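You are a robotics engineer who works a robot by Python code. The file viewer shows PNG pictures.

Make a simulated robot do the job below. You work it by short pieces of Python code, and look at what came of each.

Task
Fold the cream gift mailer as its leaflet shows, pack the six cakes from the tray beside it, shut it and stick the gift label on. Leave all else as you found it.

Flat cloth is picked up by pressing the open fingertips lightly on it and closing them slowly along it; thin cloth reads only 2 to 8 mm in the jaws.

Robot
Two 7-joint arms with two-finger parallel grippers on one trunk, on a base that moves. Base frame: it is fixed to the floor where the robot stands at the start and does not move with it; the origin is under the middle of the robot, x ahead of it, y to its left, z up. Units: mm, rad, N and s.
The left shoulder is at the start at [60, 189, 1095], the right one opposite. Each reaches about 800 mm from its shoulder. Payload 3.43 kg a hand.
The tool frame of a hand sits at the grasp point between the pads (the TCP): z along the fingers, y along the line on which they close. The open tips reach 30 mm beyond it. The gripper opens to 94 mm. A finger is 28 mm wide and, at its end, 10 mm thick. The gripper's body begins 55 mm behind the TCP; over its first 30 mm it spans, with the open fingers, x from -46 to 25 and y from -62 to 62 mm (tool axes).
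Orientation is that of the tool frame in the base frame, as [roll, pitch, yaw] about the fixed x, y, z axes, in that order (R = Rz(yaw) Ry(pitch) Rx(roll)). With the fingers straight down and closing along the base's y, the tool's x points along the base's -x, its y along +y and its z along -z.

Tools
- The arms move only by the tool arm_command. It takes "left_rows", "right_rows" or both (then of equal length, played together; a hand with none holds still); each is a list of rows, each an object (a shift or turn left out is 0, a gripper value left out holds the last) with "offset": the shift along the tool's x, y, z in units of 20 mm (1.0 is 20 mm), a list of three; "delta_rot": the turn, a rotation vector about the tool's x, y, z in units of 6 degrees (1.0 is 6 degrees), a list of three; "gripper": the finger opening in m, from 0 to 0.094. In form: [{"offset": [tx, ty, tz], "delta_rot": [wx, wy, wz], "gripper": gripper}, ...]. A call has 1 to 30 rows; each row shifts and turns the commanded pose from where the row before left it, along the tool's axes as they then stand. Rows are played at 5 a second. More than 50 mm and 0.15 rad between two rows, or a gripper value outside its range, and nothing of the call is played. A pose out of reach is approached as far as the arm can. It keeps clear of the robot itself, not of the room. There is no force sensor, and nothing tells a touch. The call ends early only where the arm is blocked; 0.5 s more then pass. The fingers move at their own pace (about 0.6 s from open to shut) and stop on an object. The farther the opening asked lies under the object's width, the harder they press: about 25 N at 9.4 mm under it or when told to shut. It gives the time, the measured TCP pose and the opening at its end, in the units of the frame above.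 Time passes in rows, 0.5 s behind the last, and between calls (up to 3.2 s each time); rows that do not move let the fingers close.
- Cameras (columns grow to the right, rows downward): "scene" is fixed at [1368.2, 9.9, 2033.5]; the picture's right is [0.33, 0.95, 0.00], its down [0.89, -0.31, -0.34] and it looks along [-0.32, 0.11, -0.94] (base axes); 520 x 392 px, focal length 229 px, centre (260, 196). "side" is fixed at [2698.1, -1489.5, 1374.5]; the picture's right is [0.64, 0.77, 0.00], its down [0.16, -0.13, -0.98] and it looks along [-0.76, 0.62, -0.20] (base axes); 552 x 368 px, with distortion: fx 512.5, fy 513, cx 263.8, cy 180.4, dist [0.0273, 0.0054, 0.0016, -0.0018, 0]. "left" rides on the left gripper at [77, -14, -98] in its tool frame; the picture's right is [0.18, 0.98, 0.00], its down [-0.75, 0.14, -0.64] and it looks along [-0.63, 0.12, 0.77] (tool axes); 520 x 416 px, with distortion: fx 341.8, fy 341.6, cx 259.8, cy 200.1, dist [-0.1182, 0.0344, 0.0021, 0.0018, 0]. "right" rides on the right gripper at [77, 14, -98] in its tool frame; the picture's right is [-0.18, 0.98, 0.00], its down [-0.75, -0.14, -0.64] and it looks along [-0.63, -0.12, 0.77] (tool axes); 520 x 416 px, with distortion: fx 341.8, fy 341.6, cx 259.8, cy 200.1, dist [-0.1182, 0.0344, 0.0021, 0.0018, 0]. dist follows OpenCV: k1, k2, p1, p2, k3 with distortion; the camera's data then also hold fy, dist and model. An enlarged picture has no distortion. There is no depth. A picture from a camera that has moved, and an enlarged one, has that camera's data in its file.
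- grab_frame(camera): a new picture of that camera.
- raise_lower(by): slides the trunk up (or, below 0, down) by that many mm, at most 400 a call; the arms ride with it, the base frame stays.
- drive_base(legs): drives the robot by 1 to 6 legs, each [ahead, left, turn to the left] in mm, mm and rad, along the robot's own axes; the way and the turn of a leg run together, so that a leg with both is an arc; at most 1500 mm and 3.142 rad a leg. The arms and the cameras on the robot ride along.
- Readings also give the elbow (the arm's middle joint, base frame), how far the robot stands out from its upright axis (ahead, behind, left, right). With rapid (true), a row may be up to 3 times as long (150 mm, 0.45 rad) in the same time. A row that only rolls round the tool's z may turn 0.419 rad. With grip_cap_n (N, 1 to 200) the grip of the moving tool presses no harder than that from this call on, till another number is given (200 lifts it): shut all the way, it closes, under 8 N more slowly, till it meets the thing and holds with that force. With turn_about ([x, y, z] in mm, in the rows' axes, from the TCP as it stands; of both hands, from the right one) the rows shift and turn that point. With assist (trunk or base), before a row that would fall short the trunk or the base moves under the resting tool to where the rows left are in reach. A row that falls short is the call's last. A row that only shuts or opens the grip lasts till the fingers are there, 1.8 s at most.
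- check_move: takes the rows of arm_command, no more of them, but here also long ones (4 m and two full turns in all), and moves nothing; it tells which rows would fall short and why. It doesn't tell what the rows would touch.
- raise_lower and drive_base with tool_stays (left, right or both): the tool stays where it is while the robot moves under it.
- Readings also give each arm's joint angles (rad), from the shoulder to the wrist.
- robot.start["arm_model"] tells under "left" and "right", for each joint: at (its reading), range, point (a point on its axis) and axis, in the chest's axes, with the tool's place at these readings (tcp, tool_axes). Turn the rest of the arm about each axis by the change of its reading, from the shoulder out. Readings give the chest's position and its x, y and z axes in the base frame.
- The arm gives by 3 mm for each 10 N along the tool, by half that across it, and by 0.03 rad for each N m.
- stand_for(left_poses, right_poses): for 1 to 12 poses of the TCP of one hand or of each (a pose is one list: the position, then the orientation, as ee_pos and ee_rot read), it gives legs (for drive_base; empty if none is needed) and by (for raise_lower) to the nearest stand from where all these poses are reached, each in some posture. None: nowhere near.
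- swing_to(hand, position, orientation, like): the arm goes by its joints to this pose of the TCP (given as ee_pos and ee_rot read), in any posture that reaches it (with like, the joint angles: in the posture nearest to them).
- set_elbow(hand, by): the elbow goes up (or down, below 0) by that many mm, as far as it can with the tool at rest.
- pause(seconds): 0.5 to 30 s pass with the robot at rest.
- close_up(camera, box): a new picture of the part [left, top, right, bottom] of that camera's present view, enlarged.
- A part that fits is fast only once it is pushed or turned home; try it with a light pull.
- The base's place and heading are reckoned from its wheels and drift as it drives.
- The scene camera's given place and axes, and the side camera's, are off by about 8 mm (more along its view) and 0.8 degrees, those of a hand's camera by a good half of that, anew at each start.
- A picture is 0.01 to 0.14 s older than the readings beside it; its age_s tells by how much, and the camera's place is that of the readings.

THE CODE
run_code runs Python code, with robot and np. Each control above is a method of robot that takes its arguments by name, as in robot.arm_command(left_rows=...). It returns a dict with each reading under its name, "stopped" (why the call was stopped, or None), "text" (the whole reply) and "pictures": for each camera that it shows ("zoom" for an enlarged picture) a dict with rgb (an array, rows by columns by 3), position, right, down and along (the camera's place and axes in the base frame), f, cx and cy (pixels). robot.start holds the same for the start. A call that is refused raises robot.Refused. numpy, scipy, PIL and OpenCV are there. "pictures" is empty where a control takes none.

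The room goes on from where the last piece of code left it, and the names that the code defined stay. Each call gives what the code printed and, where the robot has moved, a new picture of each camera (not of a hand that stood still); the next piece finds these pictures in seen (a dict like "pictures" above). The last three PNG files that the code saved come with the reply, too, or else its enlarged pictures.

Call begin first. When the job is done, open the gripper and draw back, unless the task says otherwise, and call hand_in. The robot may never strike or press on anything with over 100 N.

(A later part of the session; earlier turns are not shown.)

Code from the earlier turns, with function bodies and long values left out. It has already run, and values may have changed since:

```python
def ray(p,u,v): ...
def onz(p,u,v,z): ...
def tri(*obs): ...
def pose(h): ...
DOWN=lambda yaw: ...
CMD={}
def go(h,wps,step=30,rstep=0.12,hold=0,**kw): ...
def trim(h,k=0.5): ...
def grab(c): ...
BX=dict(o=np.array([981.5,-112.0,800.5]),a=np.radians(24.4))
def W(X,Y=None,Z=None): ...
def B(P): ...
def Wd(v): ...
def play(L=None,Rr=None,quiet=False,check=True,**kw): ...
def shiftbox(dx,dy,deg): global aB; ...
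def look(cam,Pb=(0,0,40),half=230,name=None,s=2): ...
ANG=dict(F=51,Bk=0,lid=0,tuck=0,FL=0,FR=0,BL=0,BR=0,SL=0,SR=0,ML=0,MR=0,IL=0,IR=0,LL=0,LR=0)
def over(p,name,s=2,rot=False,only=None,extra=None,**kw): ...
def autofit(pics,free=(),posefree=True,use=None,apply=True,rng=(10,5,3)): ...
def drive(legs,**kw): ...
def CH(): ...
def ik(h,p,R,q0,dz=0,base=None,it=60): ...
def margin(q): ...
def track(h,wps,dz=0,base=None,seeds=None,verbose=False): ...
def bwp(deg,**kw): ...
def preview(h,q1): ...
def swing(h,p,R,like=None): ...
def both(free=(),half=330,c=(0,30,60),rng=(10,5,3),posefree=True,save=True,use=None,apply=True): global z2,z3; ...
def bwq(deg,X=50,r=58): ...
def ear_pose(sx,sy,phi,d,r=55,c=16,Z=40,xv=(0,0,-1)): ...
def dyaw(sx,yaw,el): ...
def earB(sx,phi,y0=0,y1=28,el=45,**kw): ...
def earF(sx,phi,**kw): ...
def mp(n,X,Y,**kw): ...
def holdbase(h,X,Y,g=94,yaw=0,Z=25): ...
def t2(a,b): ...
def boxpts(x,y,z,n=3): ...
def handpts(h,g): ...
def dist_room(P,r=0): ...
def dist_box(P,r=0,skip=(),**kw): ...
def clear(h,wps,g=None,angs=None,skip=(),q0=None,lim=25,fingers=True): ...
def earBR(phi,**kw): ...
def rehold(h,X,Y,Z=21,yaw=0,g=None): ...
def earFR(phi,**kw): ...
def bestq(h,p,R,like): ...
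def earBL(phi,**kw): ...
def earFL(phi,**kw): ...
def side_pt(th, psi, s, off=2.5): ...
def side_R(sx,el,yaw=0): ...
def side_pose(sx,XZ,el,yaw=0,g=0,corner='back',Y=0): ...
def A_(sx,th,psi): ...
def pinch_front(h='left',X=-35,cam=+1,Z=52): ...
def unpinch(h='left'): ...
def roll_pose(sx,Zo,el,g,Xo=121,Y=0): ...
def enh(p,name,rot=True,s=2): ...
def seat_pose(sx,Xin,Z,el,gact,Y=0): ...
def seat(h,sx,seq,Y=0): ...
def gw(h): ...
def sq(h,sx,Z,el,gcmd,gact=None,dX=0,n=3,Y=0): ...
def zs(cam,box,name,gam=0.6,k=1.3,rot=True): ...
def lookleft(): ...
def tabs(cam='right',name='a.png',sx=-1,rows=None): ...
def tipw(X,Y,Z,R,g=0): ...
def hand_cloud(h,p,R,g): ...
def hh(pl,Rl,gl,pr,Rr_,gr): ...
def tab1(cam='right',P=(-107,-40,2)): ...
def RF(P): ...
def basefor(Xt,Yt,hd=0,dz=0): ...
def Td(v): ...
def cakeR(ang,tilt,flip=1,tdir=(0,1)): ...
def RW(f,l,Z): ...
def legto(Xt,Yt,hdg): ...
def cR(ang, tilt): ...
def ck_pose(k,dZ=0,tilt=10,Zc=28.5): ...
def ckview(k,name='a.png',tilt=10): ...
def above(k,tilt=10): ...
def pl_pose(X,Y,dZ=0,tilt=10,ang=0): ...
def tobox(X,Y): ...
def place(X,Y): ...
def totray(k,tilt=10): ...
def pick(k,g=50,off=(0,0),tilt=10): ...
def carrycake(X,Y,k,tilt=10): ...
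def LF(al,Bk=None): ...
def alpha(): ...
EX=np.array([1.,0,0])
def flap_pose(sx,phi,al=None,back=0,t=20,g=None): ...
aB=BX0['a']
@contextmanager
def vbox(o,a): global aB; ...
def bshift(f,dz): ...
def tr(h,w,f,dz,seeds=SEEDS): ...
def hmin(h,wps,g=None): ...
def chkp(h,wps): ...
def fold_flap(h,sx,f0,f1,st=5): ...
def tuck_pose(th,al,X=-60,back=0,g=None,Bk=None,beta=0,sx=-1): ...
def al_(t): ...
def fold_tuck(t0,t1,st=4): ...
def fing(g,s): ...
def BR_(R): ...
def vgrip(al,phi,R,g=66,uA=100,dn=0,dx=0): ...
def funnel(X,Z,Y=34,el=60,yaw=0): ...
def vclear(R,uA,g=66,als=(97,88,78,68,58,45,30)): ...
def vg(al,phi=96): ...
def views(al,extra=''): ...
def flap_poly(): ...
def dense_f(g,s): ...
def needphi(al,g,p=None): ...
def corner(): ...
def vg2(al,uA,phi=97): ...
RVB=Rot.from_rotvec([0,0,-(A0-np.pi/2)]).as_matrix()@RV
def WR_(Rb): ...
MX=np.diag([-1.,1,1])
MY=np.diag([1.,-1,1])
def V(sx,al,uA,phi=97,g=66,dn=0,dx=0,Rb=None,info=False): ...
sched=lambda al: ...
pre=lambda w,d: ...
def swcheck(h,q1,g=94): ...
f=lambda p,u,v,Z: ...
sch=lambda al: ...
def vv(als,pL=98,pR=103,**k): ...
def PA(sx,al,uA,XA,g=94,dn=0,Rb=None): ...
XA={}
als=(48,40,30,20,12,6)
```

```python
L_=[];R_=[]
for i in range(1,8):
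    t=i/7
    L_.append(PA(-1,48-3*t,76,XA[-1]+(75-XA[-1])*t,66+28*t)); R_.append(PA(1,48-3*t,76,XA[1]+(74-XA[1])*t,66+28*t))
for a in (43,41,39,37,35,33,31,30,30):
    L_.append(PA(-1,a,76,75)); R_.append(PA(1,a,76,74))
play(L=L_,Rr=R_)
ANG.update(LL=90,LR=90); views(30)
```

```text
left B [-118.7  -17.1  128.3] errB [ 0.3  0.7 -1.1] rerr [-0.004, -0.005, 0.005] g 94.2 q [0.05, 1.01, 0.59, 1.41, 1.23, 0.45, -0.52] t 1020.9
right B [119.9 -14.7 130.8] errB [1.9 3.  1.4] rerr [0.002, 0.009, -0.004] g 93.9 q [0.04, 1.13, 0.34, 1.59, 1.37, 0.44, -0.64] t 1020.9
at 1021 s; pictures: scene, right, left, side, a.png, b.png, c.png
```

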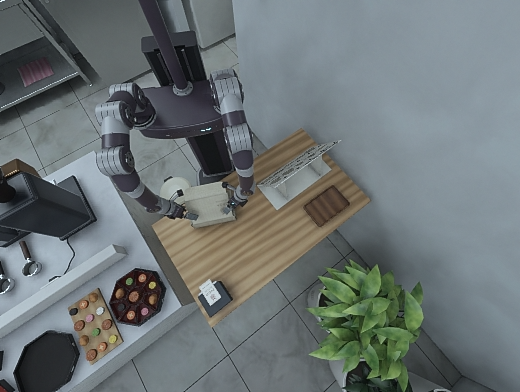

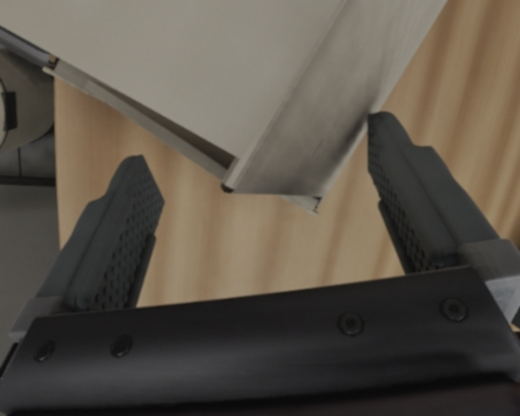

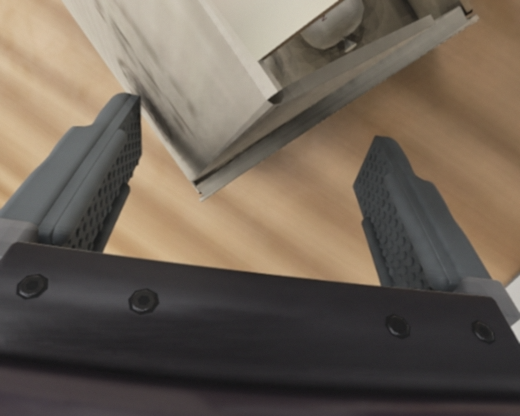

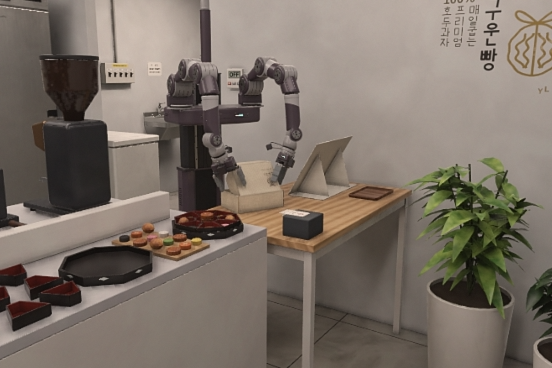

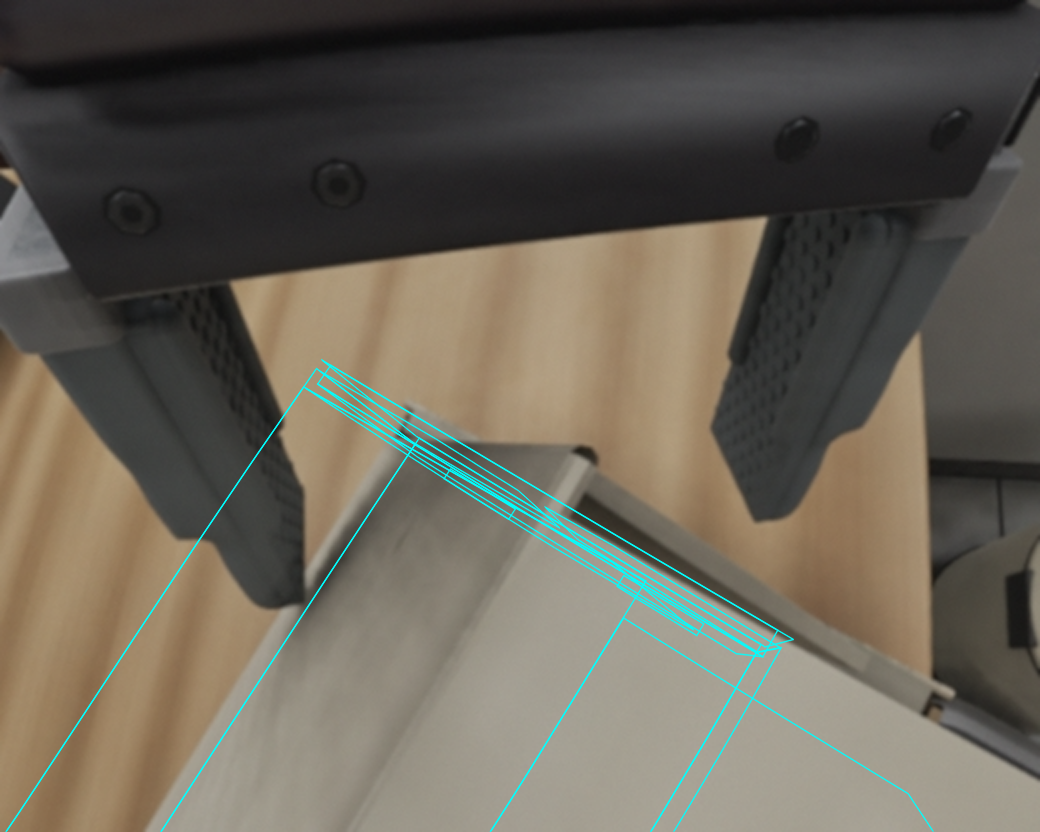

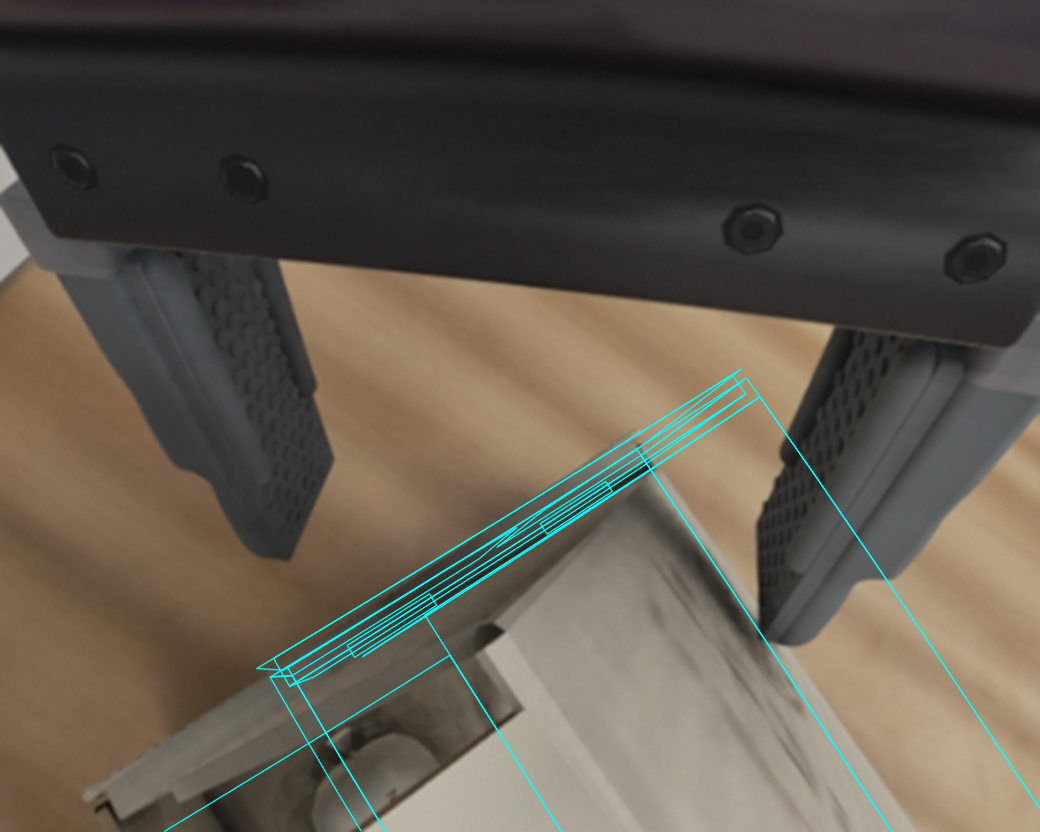

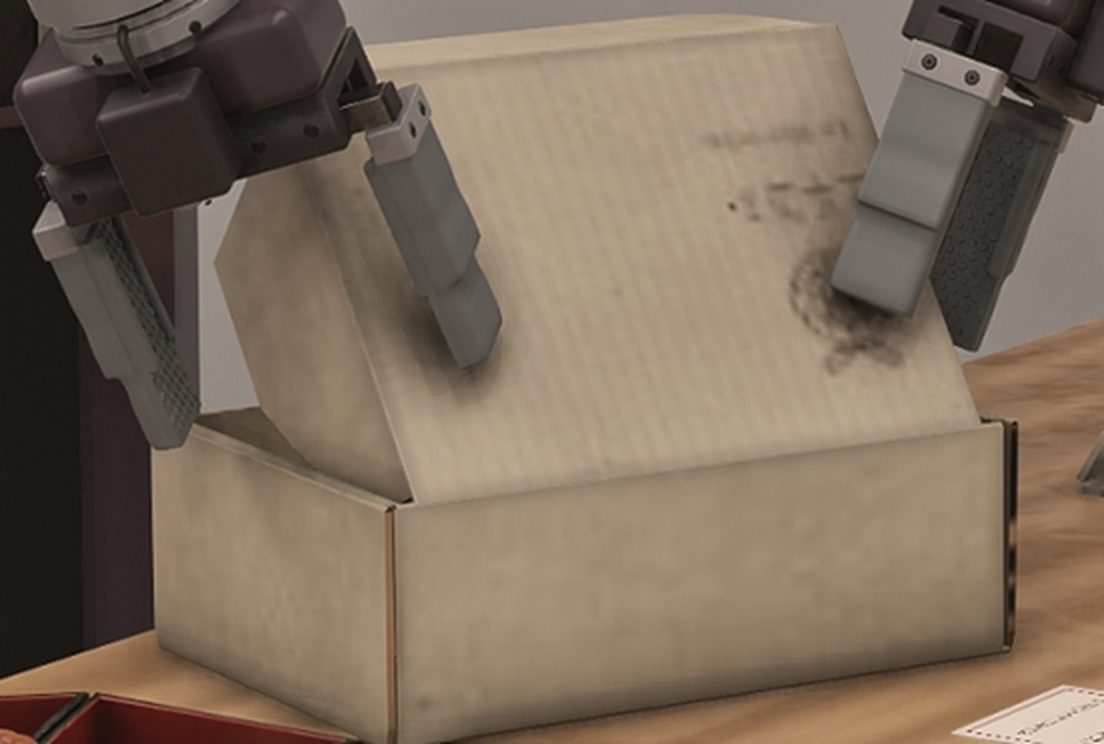

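```python
pr=grab('right'); pl=grab('left')
f=lambda p,u,v,Z: np.round(B(onz(p,520-u/2,416-v/2,800.5+Z)),1)
print('R front',f(pr,952,692,77),'R rear',f(pr,410,405,77),'L front',f(pl,84,795,77),'L rear',f(pl,637,430,77))
shiftbox(0,-31,0); ANG['lid']=180-ANG['Bk']-50
autofit([(pr,'right'),(pl,'left')],free=('lid','tuck'),apply=True); print(alpha())
over(pr,'a.png',rot=True); over(pl,'b.png',rot=True)
print('table edge',f(pr,920,345,-1),f(pr,932,670,-1))
```

```text
R front [ 123.6 -111.3   77. ] R rear [118.   41.7  77. ] L front [-112.1 -117.8   77. ] L rear [-117.3   34.8   77. ]
box moved 0 -31 0 -> [ 952.3 -112.9  800.5] -8.449521793292279
autofit [ 2.3 12.4  1.4] {'lid': 30.3, 'tuck': 36.8} n [26, 56] med 0.91
box moved 2.3 12.4 1.42 -> [ 964.2 -117.   800.5] -7.028989371688834
61.71765244481847
table edge [236.7 -62.5  -1. ] [ 132.2 -110.3   -1. ]
at 1021 s; pictures: a.png, b.png
```

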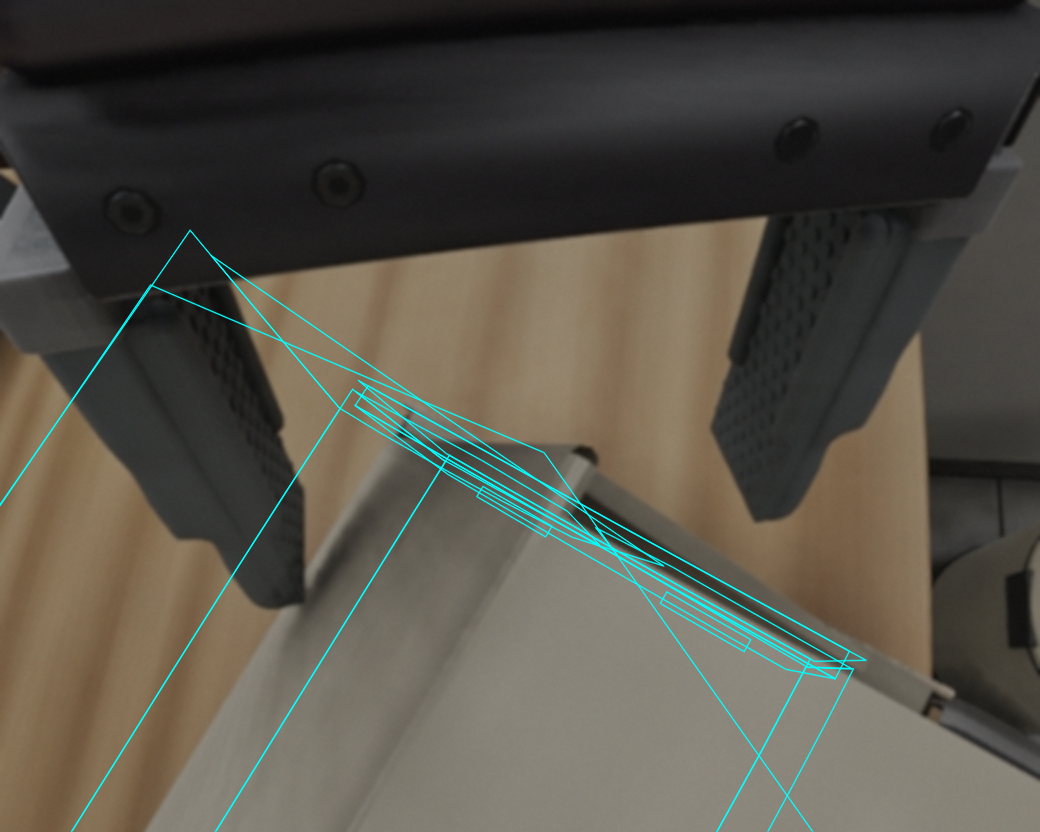

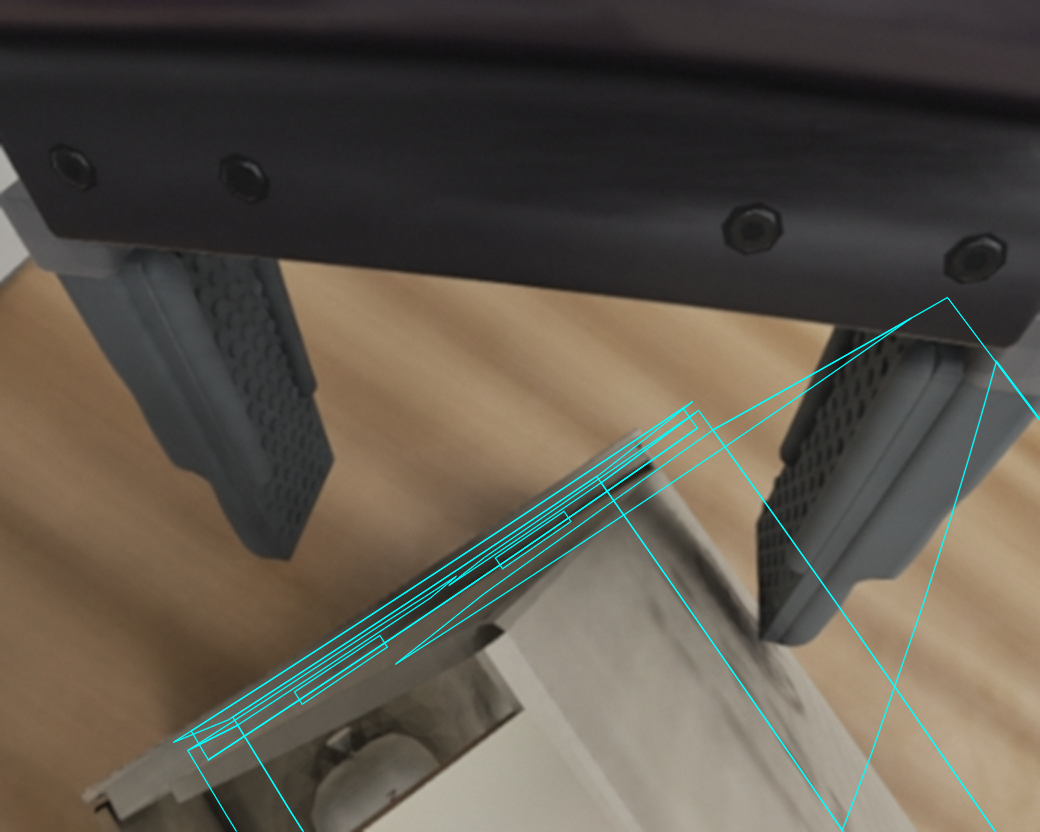

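```python
def setbox(o,adeg):
    global aB
    BX['o']=np.array(o,float); BX['a']=np.radians(adeg); aB=BX['a']
setbox([983.0,-117.5,800.5],-8.4495); shiftbox(3.05,-38.2,1.8); ANG['tuck']=54
def lidangle(p,u,v,sx):
    o,d=ray(p,520-u/2,416-v/2); best=[]
    for al in np.arange(0,90,0.25):
        H,uu,w=LF(al); P=W(H+148*uu+sx*106*EX); best.append((np.linalg.norm(np.cross(P-o,d))/np.linalg.norm(d),al))
    return np.round(min(best),1)
print(lidangle(pr,586,456,1),lidangle(pl,488,634,-1))
ANG['lid']=180-ANG['Bk']-lidangle(pr,586,456,1)[1]
over(pr,'a.png',rot=True); over(pl,'b.png',rot=True)
print('table edge',f(pr,920,345,-1),f(pr,932,670,-1))
for h,sx in (('left',-1),('right',1)):
    p,R=pose(h); sA=-np.sign(BR_(R)[0,1])*sx; t=B(p+R@[0,sA*47,30]); H,u,w=LF(alpha()); print(h,np.round(t,1),'u',round((t-H)@u),'w',round((t-H)@w,1))
```

```text
box moved 3.0 -38.2 1.8 -> [ 944.8 -114.9  800.5] -6.649500000000001
[ 0.4 52.8] [ 0.2 52.5]
table edge [236.2 -44.5  -1. ] [131.3 -91.7  -1. ]
left [-76.1  55.3 115.3] u 46 w -6.0
right [ 74.5  53.  118.2] u 49 w -5.8
at 1021 s; pictures: a.png, b.png
```

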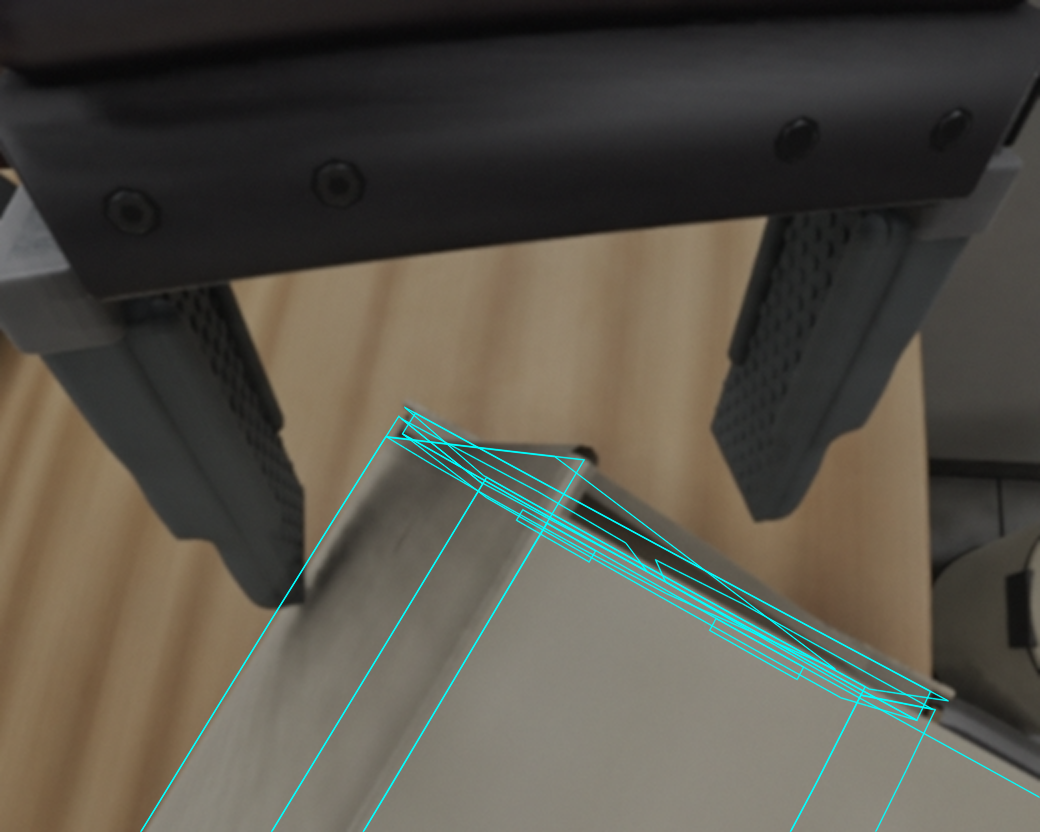

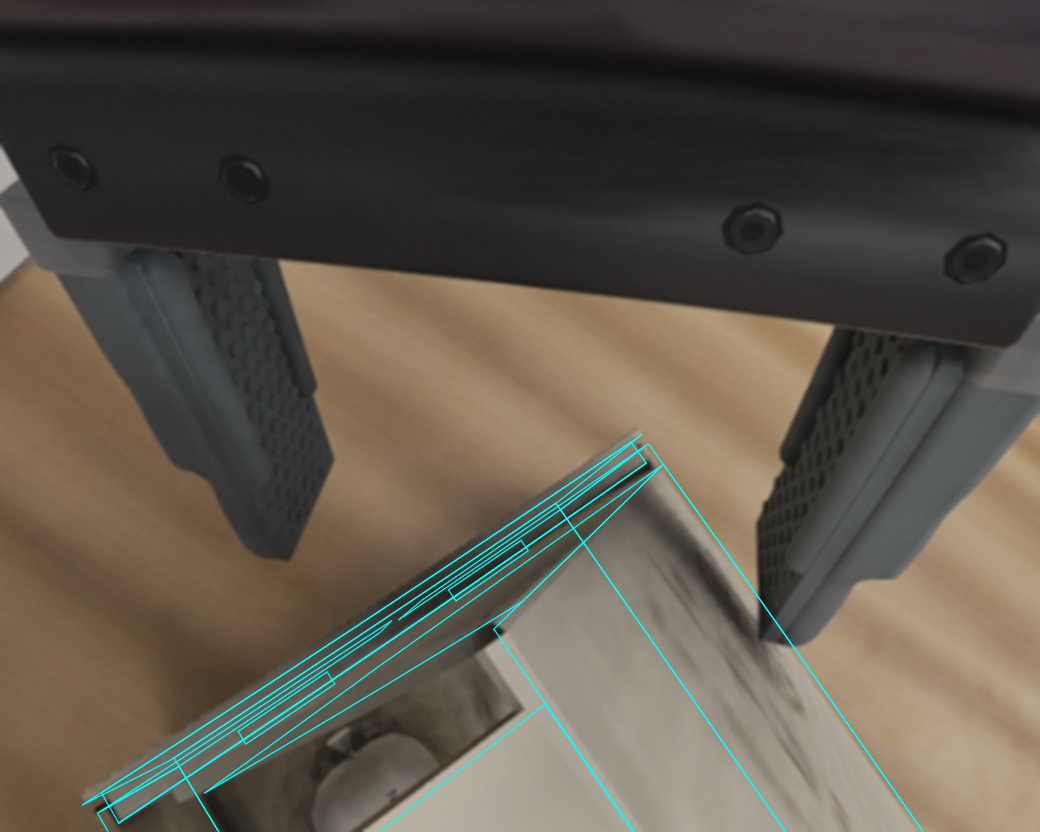

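```python
grab('left'); zs('left',[250,0,490,192],'a.png',0.7,1.15)
grab('right'); zs('right',[30,40,250,216],'b.png',0.7,1.15)
z2=look('side',(110,30,90),half=80,name='c.png')
```

```text
at 1021 s; pictures: a.png, b.png, c.png
```

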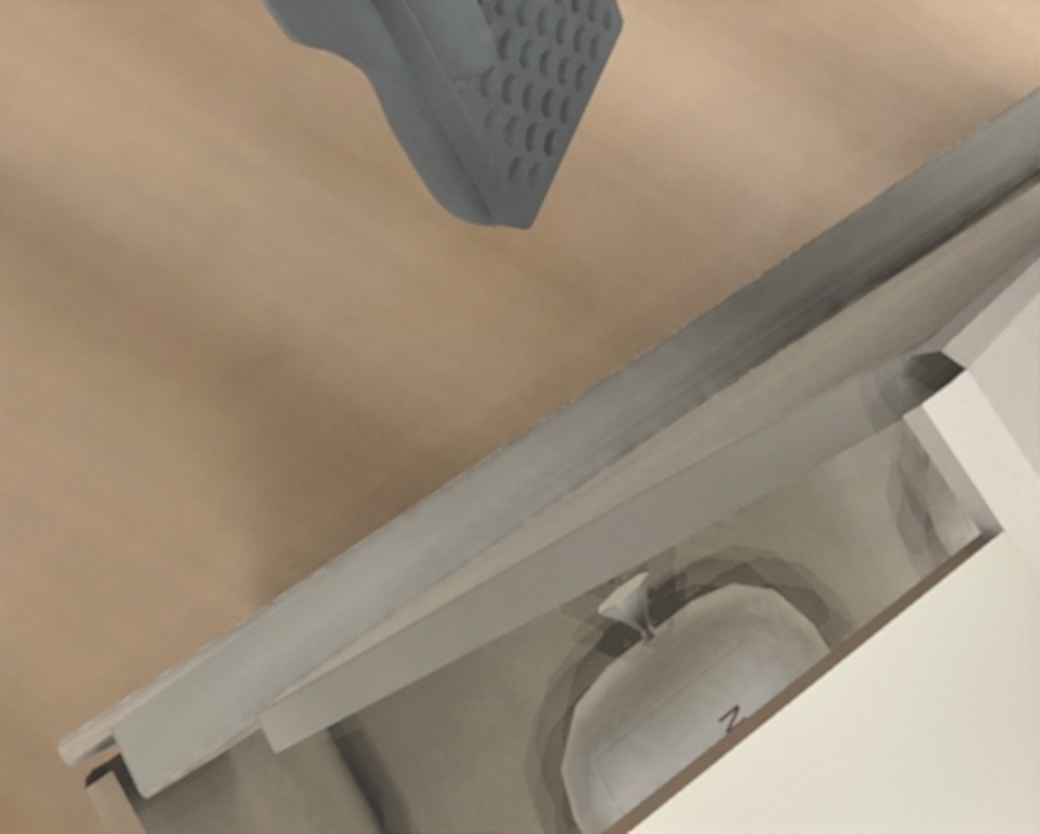

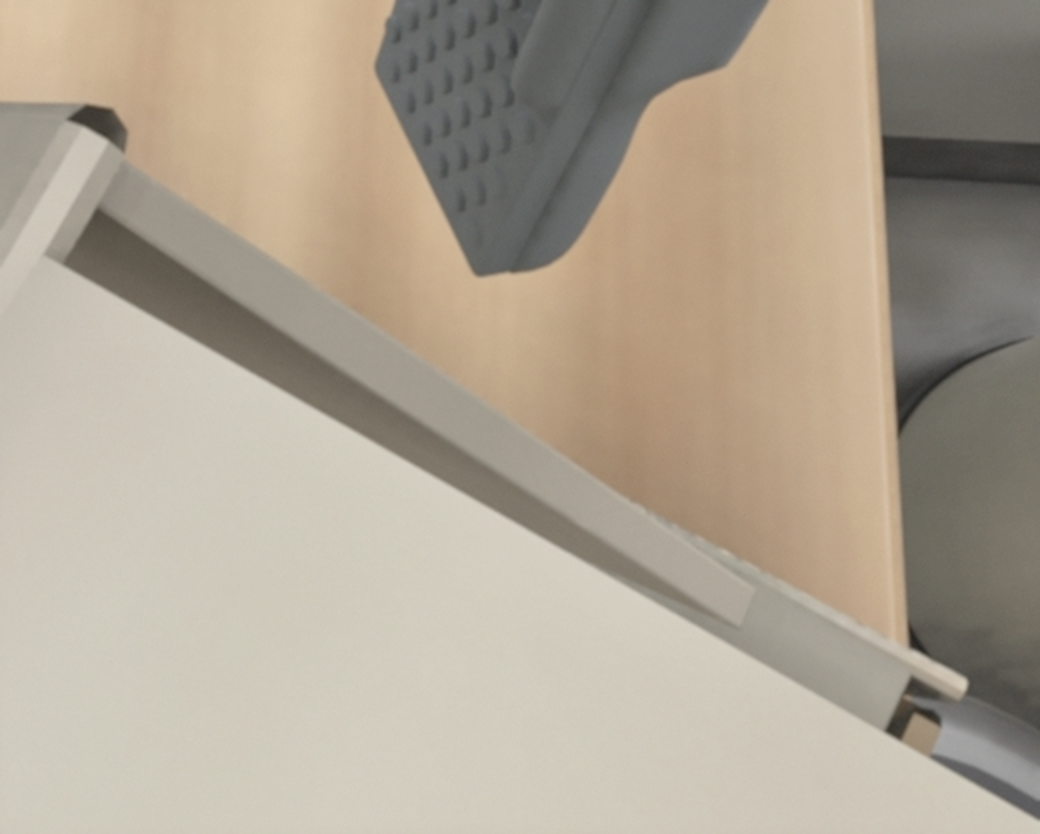

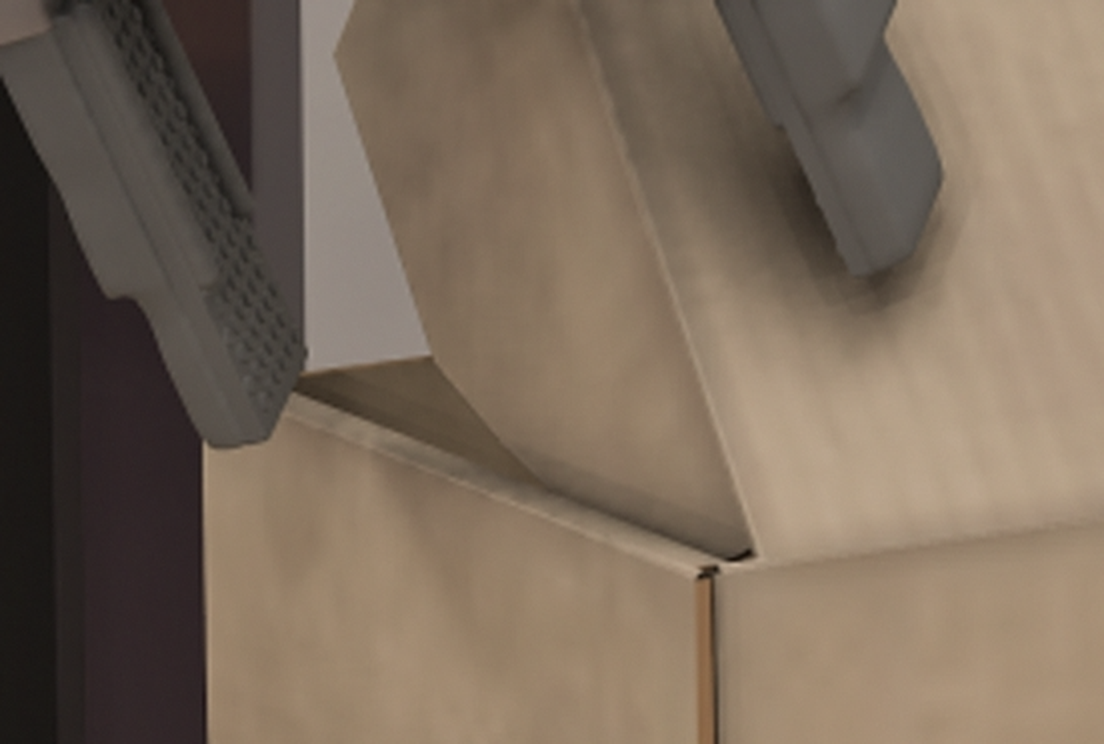

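```python
p,R=CMD['right']
go('right',[(p+Wd([0,4,3]),R,94)],step=2,quiet=True)
p,R=CMD['right']
Rr_=DOWN(aB)
wps=[(p-R[:,2]*70+Wd([0,5,0]),R,94),(W(135,15,265),R,40),(W(20,-10,265),Rr_,0)]
print(chkp('right',wps)); clear('right',wps,lim=20); print(hmin('right',wps))
go('right',wps[:1],step=15,hold=1)
pl=grab('left'); over(pl,'b.png',rot=True); z2=look('side',(60,30,110),half=170,name='c.png')
```

```text
every row is in reach (8)
right clear: {('finger', 'lid'): (14, 0)}
72
right B [147.1  26.8 195.6] errB [ 2.9  2.  -0.6] rerr [-0.0, 0.007, -0.001] g 93.9 q [0.11, 0.97, 0.26, 1.74, 1.13, 0.48, -0.46] t 1023.4
at 1023 s; pictures: scene, right, side, b.png, c.png
```

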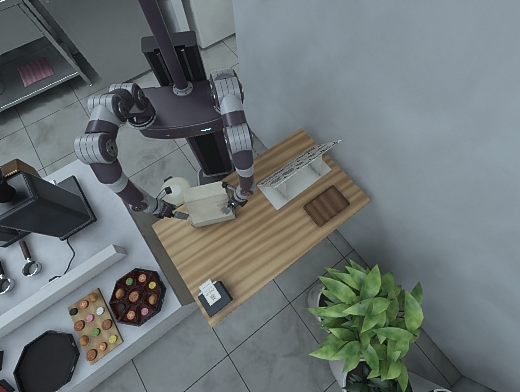

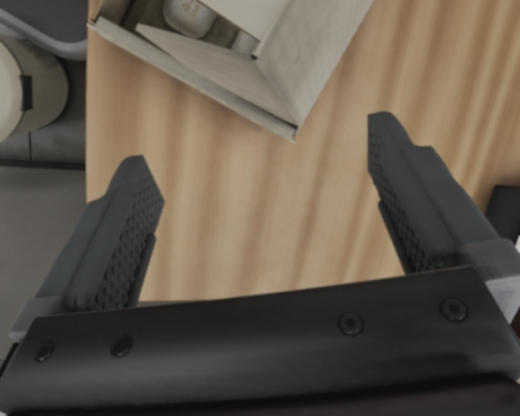

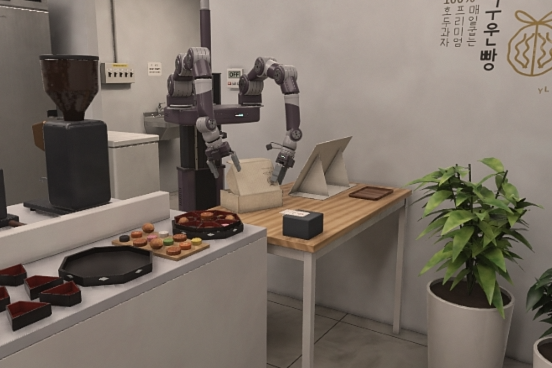

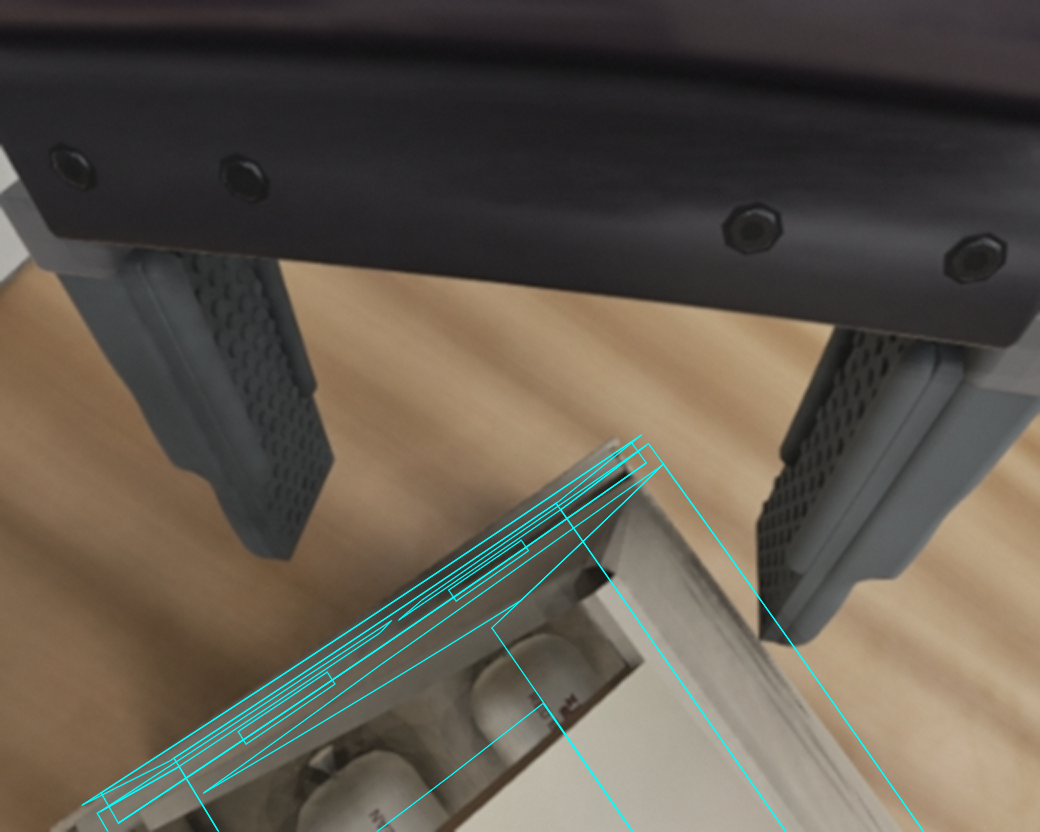

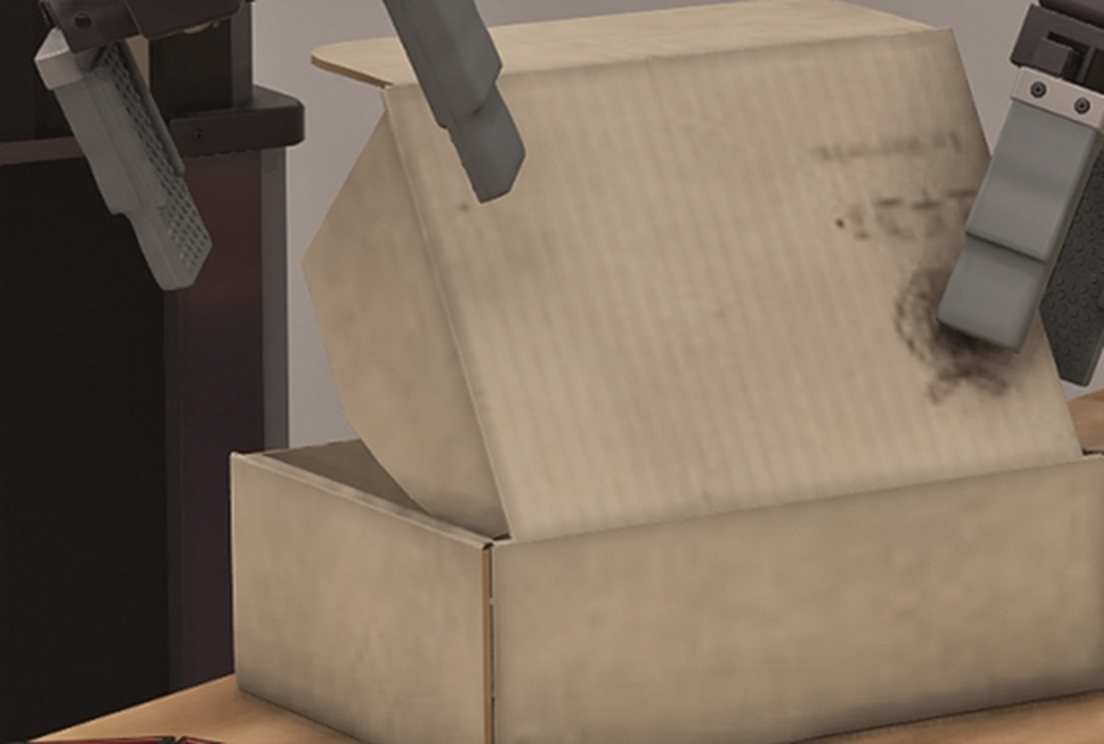

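```python
pr=grab('right')
f1=lambda p,u,v,Z: B(onz(p,u,v,800.5+Z))
Rf,Rb_=f1(pr,86,24,77),f1(pr,294,142,77); Lb=f(pl,616,440,77); Lf=f(pl,48,826,77)
print(Rf,Rb_,Lf,Lb)
c=(Rf+Rb_+Lf+Lb)/4; rot=np.degrees(np.arctan2((Rf+Rb_-Lf-Lb)[1],(Rf+Rb_-Lf-Lb)[0]))
shiftbox(c[0],c[1],rot)
a1,a2=lidangle(pr,(520-255)*2,(416-56)*2,1),lidangle(pl,596,580,-1); print(a1,a2)
ANG['lid']=180-ANG['Bk']-a2[1]
def ridge(al):
    H,u,w=LF(al); return H+148*u+[0,0,2]
rg=ridge(alpha()); print(rg)
Rr_=DOWN(aB)
wps=[(W(140,20,275),CMD['right'][1],40),(W(15,rg[1],rg[2]+62),Rr_,0)]
print(chkp('right',wps)); clear('right',wps,lim=20); print(hmin('right',wps))
go('right',wps,hold=2); trim('right')
pr=grab('right'); pl=grab('left'); over(pr,'a.png',rot=True); over(pl,'b.png',rot=True)
```

```text
[120.6 -81.6  77. ] [116.8  73.6  77. ] [-116.3  -84.    77. ] [-118.9   69.5   77. ]
box moved 0.6 -5.6 0.78 -> [ 939.1 -114.8  800.5] -5.869922869256629
[ 0.9 58.5] [ 0.3 58.5]
[  0.    0.8 203.6]
every row is in reach (6)
right clear: {}
69
right B [ 16.8   2.2 265.4] errB [ 1.8  1.5 -0.2] rerr [0.002, 0.002, -0.003] g 0.0 q [-0.47, 0.81, 0.07, 1.94, 0.01, 0.31, 0.42] t 1027.0
at 1027 s; pictures: scene, right, side, a.png, b.png
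```

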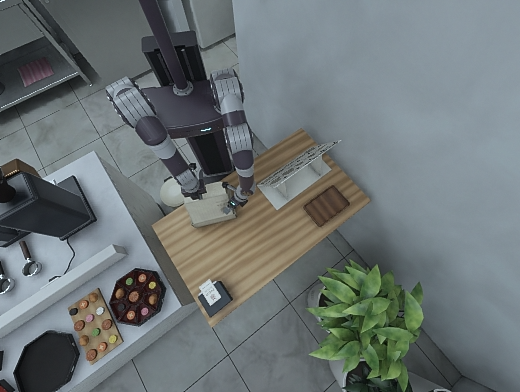

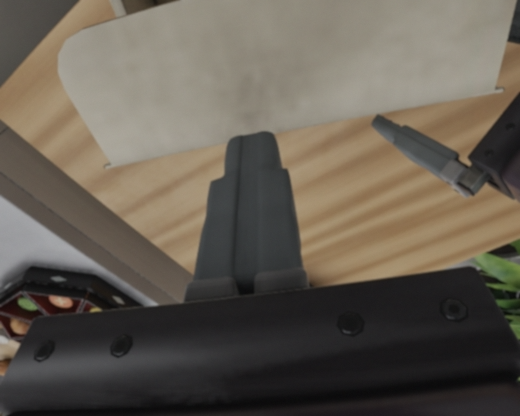

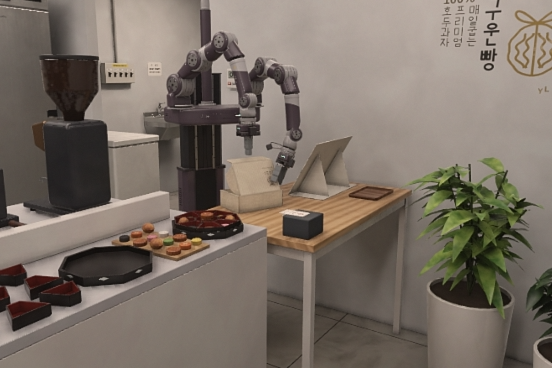

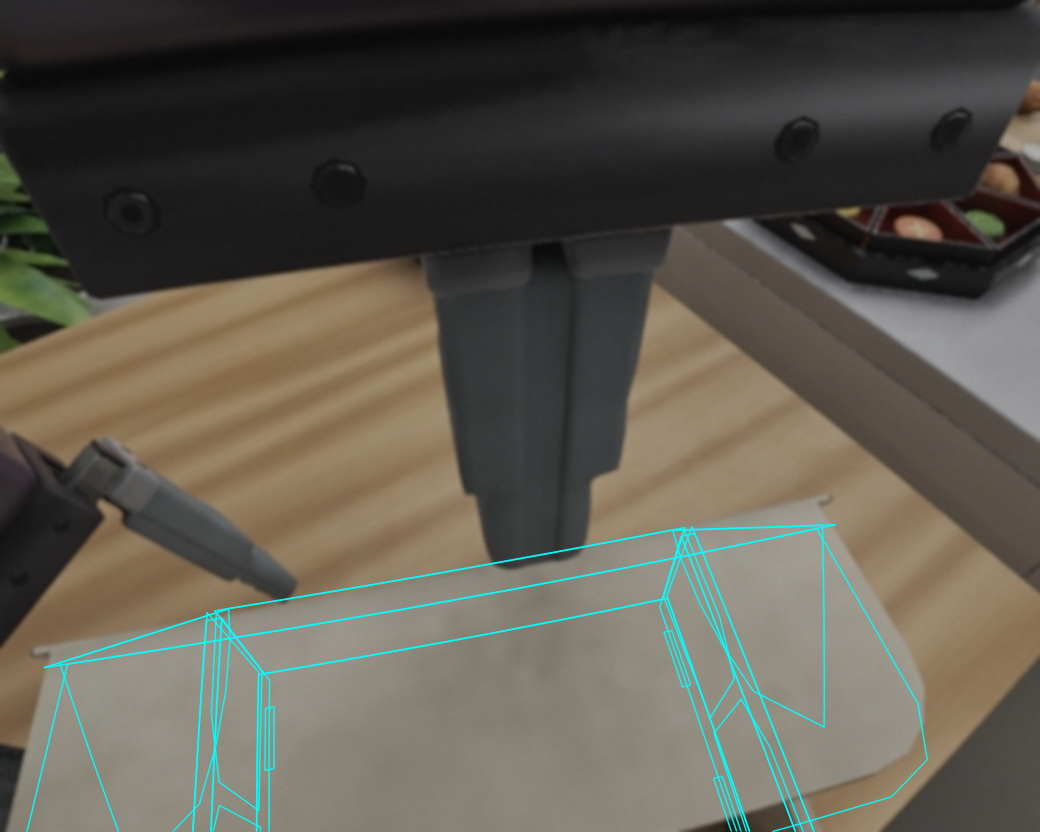

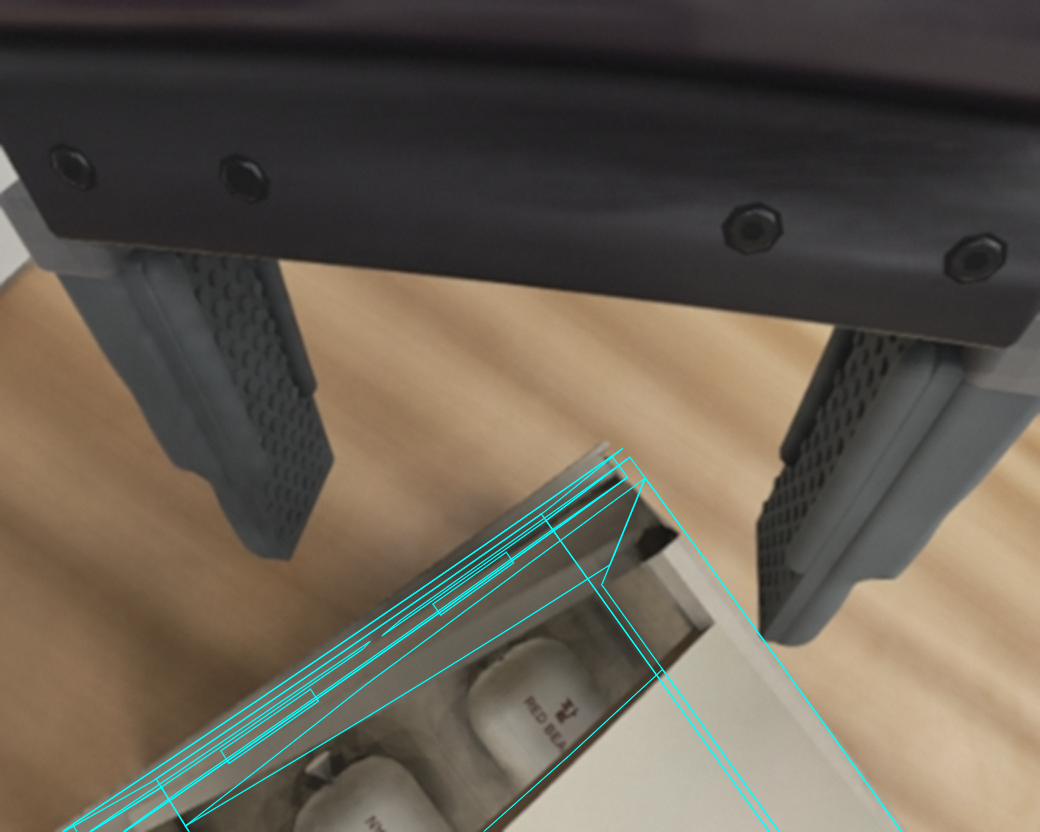

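```python
X_,e=tri((pr,520-37/2,416-655/2),(pl,520-662/2,416-540/2)); cl=B(X_); cr=f(pr,826,498,cl[2]); print(cl,e,cr)
Lb=f(pl,606,442,77); print('Lrear',Lb)
al=np.degrees(np.arcsin((cl[2]-75.5)/148)); print('alpha from height',al)
shiftbox(-1.0,-2.0,0.7); 
a2=lidangle(pl,662,540,-1); print(a2); al=a2[1]; ANG['lid']=180-ANG['Bk']-al; print(ridge(al), B(X_))
def RG(al,X=12,dy=-3,dz=0): 
    r=ridge(al); return tipw(X,r[1]+dy,r[2]+dz,DOWN(aB),0)
P=[RG(al,dz=z) for z in (24,17,11,6,2)]+[RG(a) for a in np.arange(al-1.5,41,-2.5)]
play(Rr=P+[P[-1]])
ANG['lid']=180-ANG['Bk']-42
pr=grab('right'); pl=grab('left'); over(pr,'a.png',rot=True); over(pl,'b.png',rot=True); z2=look('side',(60,0,110),half=170,name='c.png')
```

```text
[-106.4    3.3  205.4] [0.4, 0.4] [105.    7.9 205.4]
Lrear [-120.2   74.1   77. ]
alpha from height 61.380697703722845
box moved -1.0 -2.0 0.7 -> [ 937.2 -113.6  800.5] -5.169922869256629
[ 0.8 61.2]
[  0.    6.8 207.1] [-105.3    6.5  205.4]
right B [ 12.8 -35.5 208.4] errB [ 0.8 -1.   1.5] rerr [0.0, 0.003, -0.001] g 0.0 q [-0.53, 0.9, 0.16, 1.96, 0.01, 0.11, 0.46] t 1030.0
at 1030 s; pictures: scene, right, side, a.png, b.png, c.png
```

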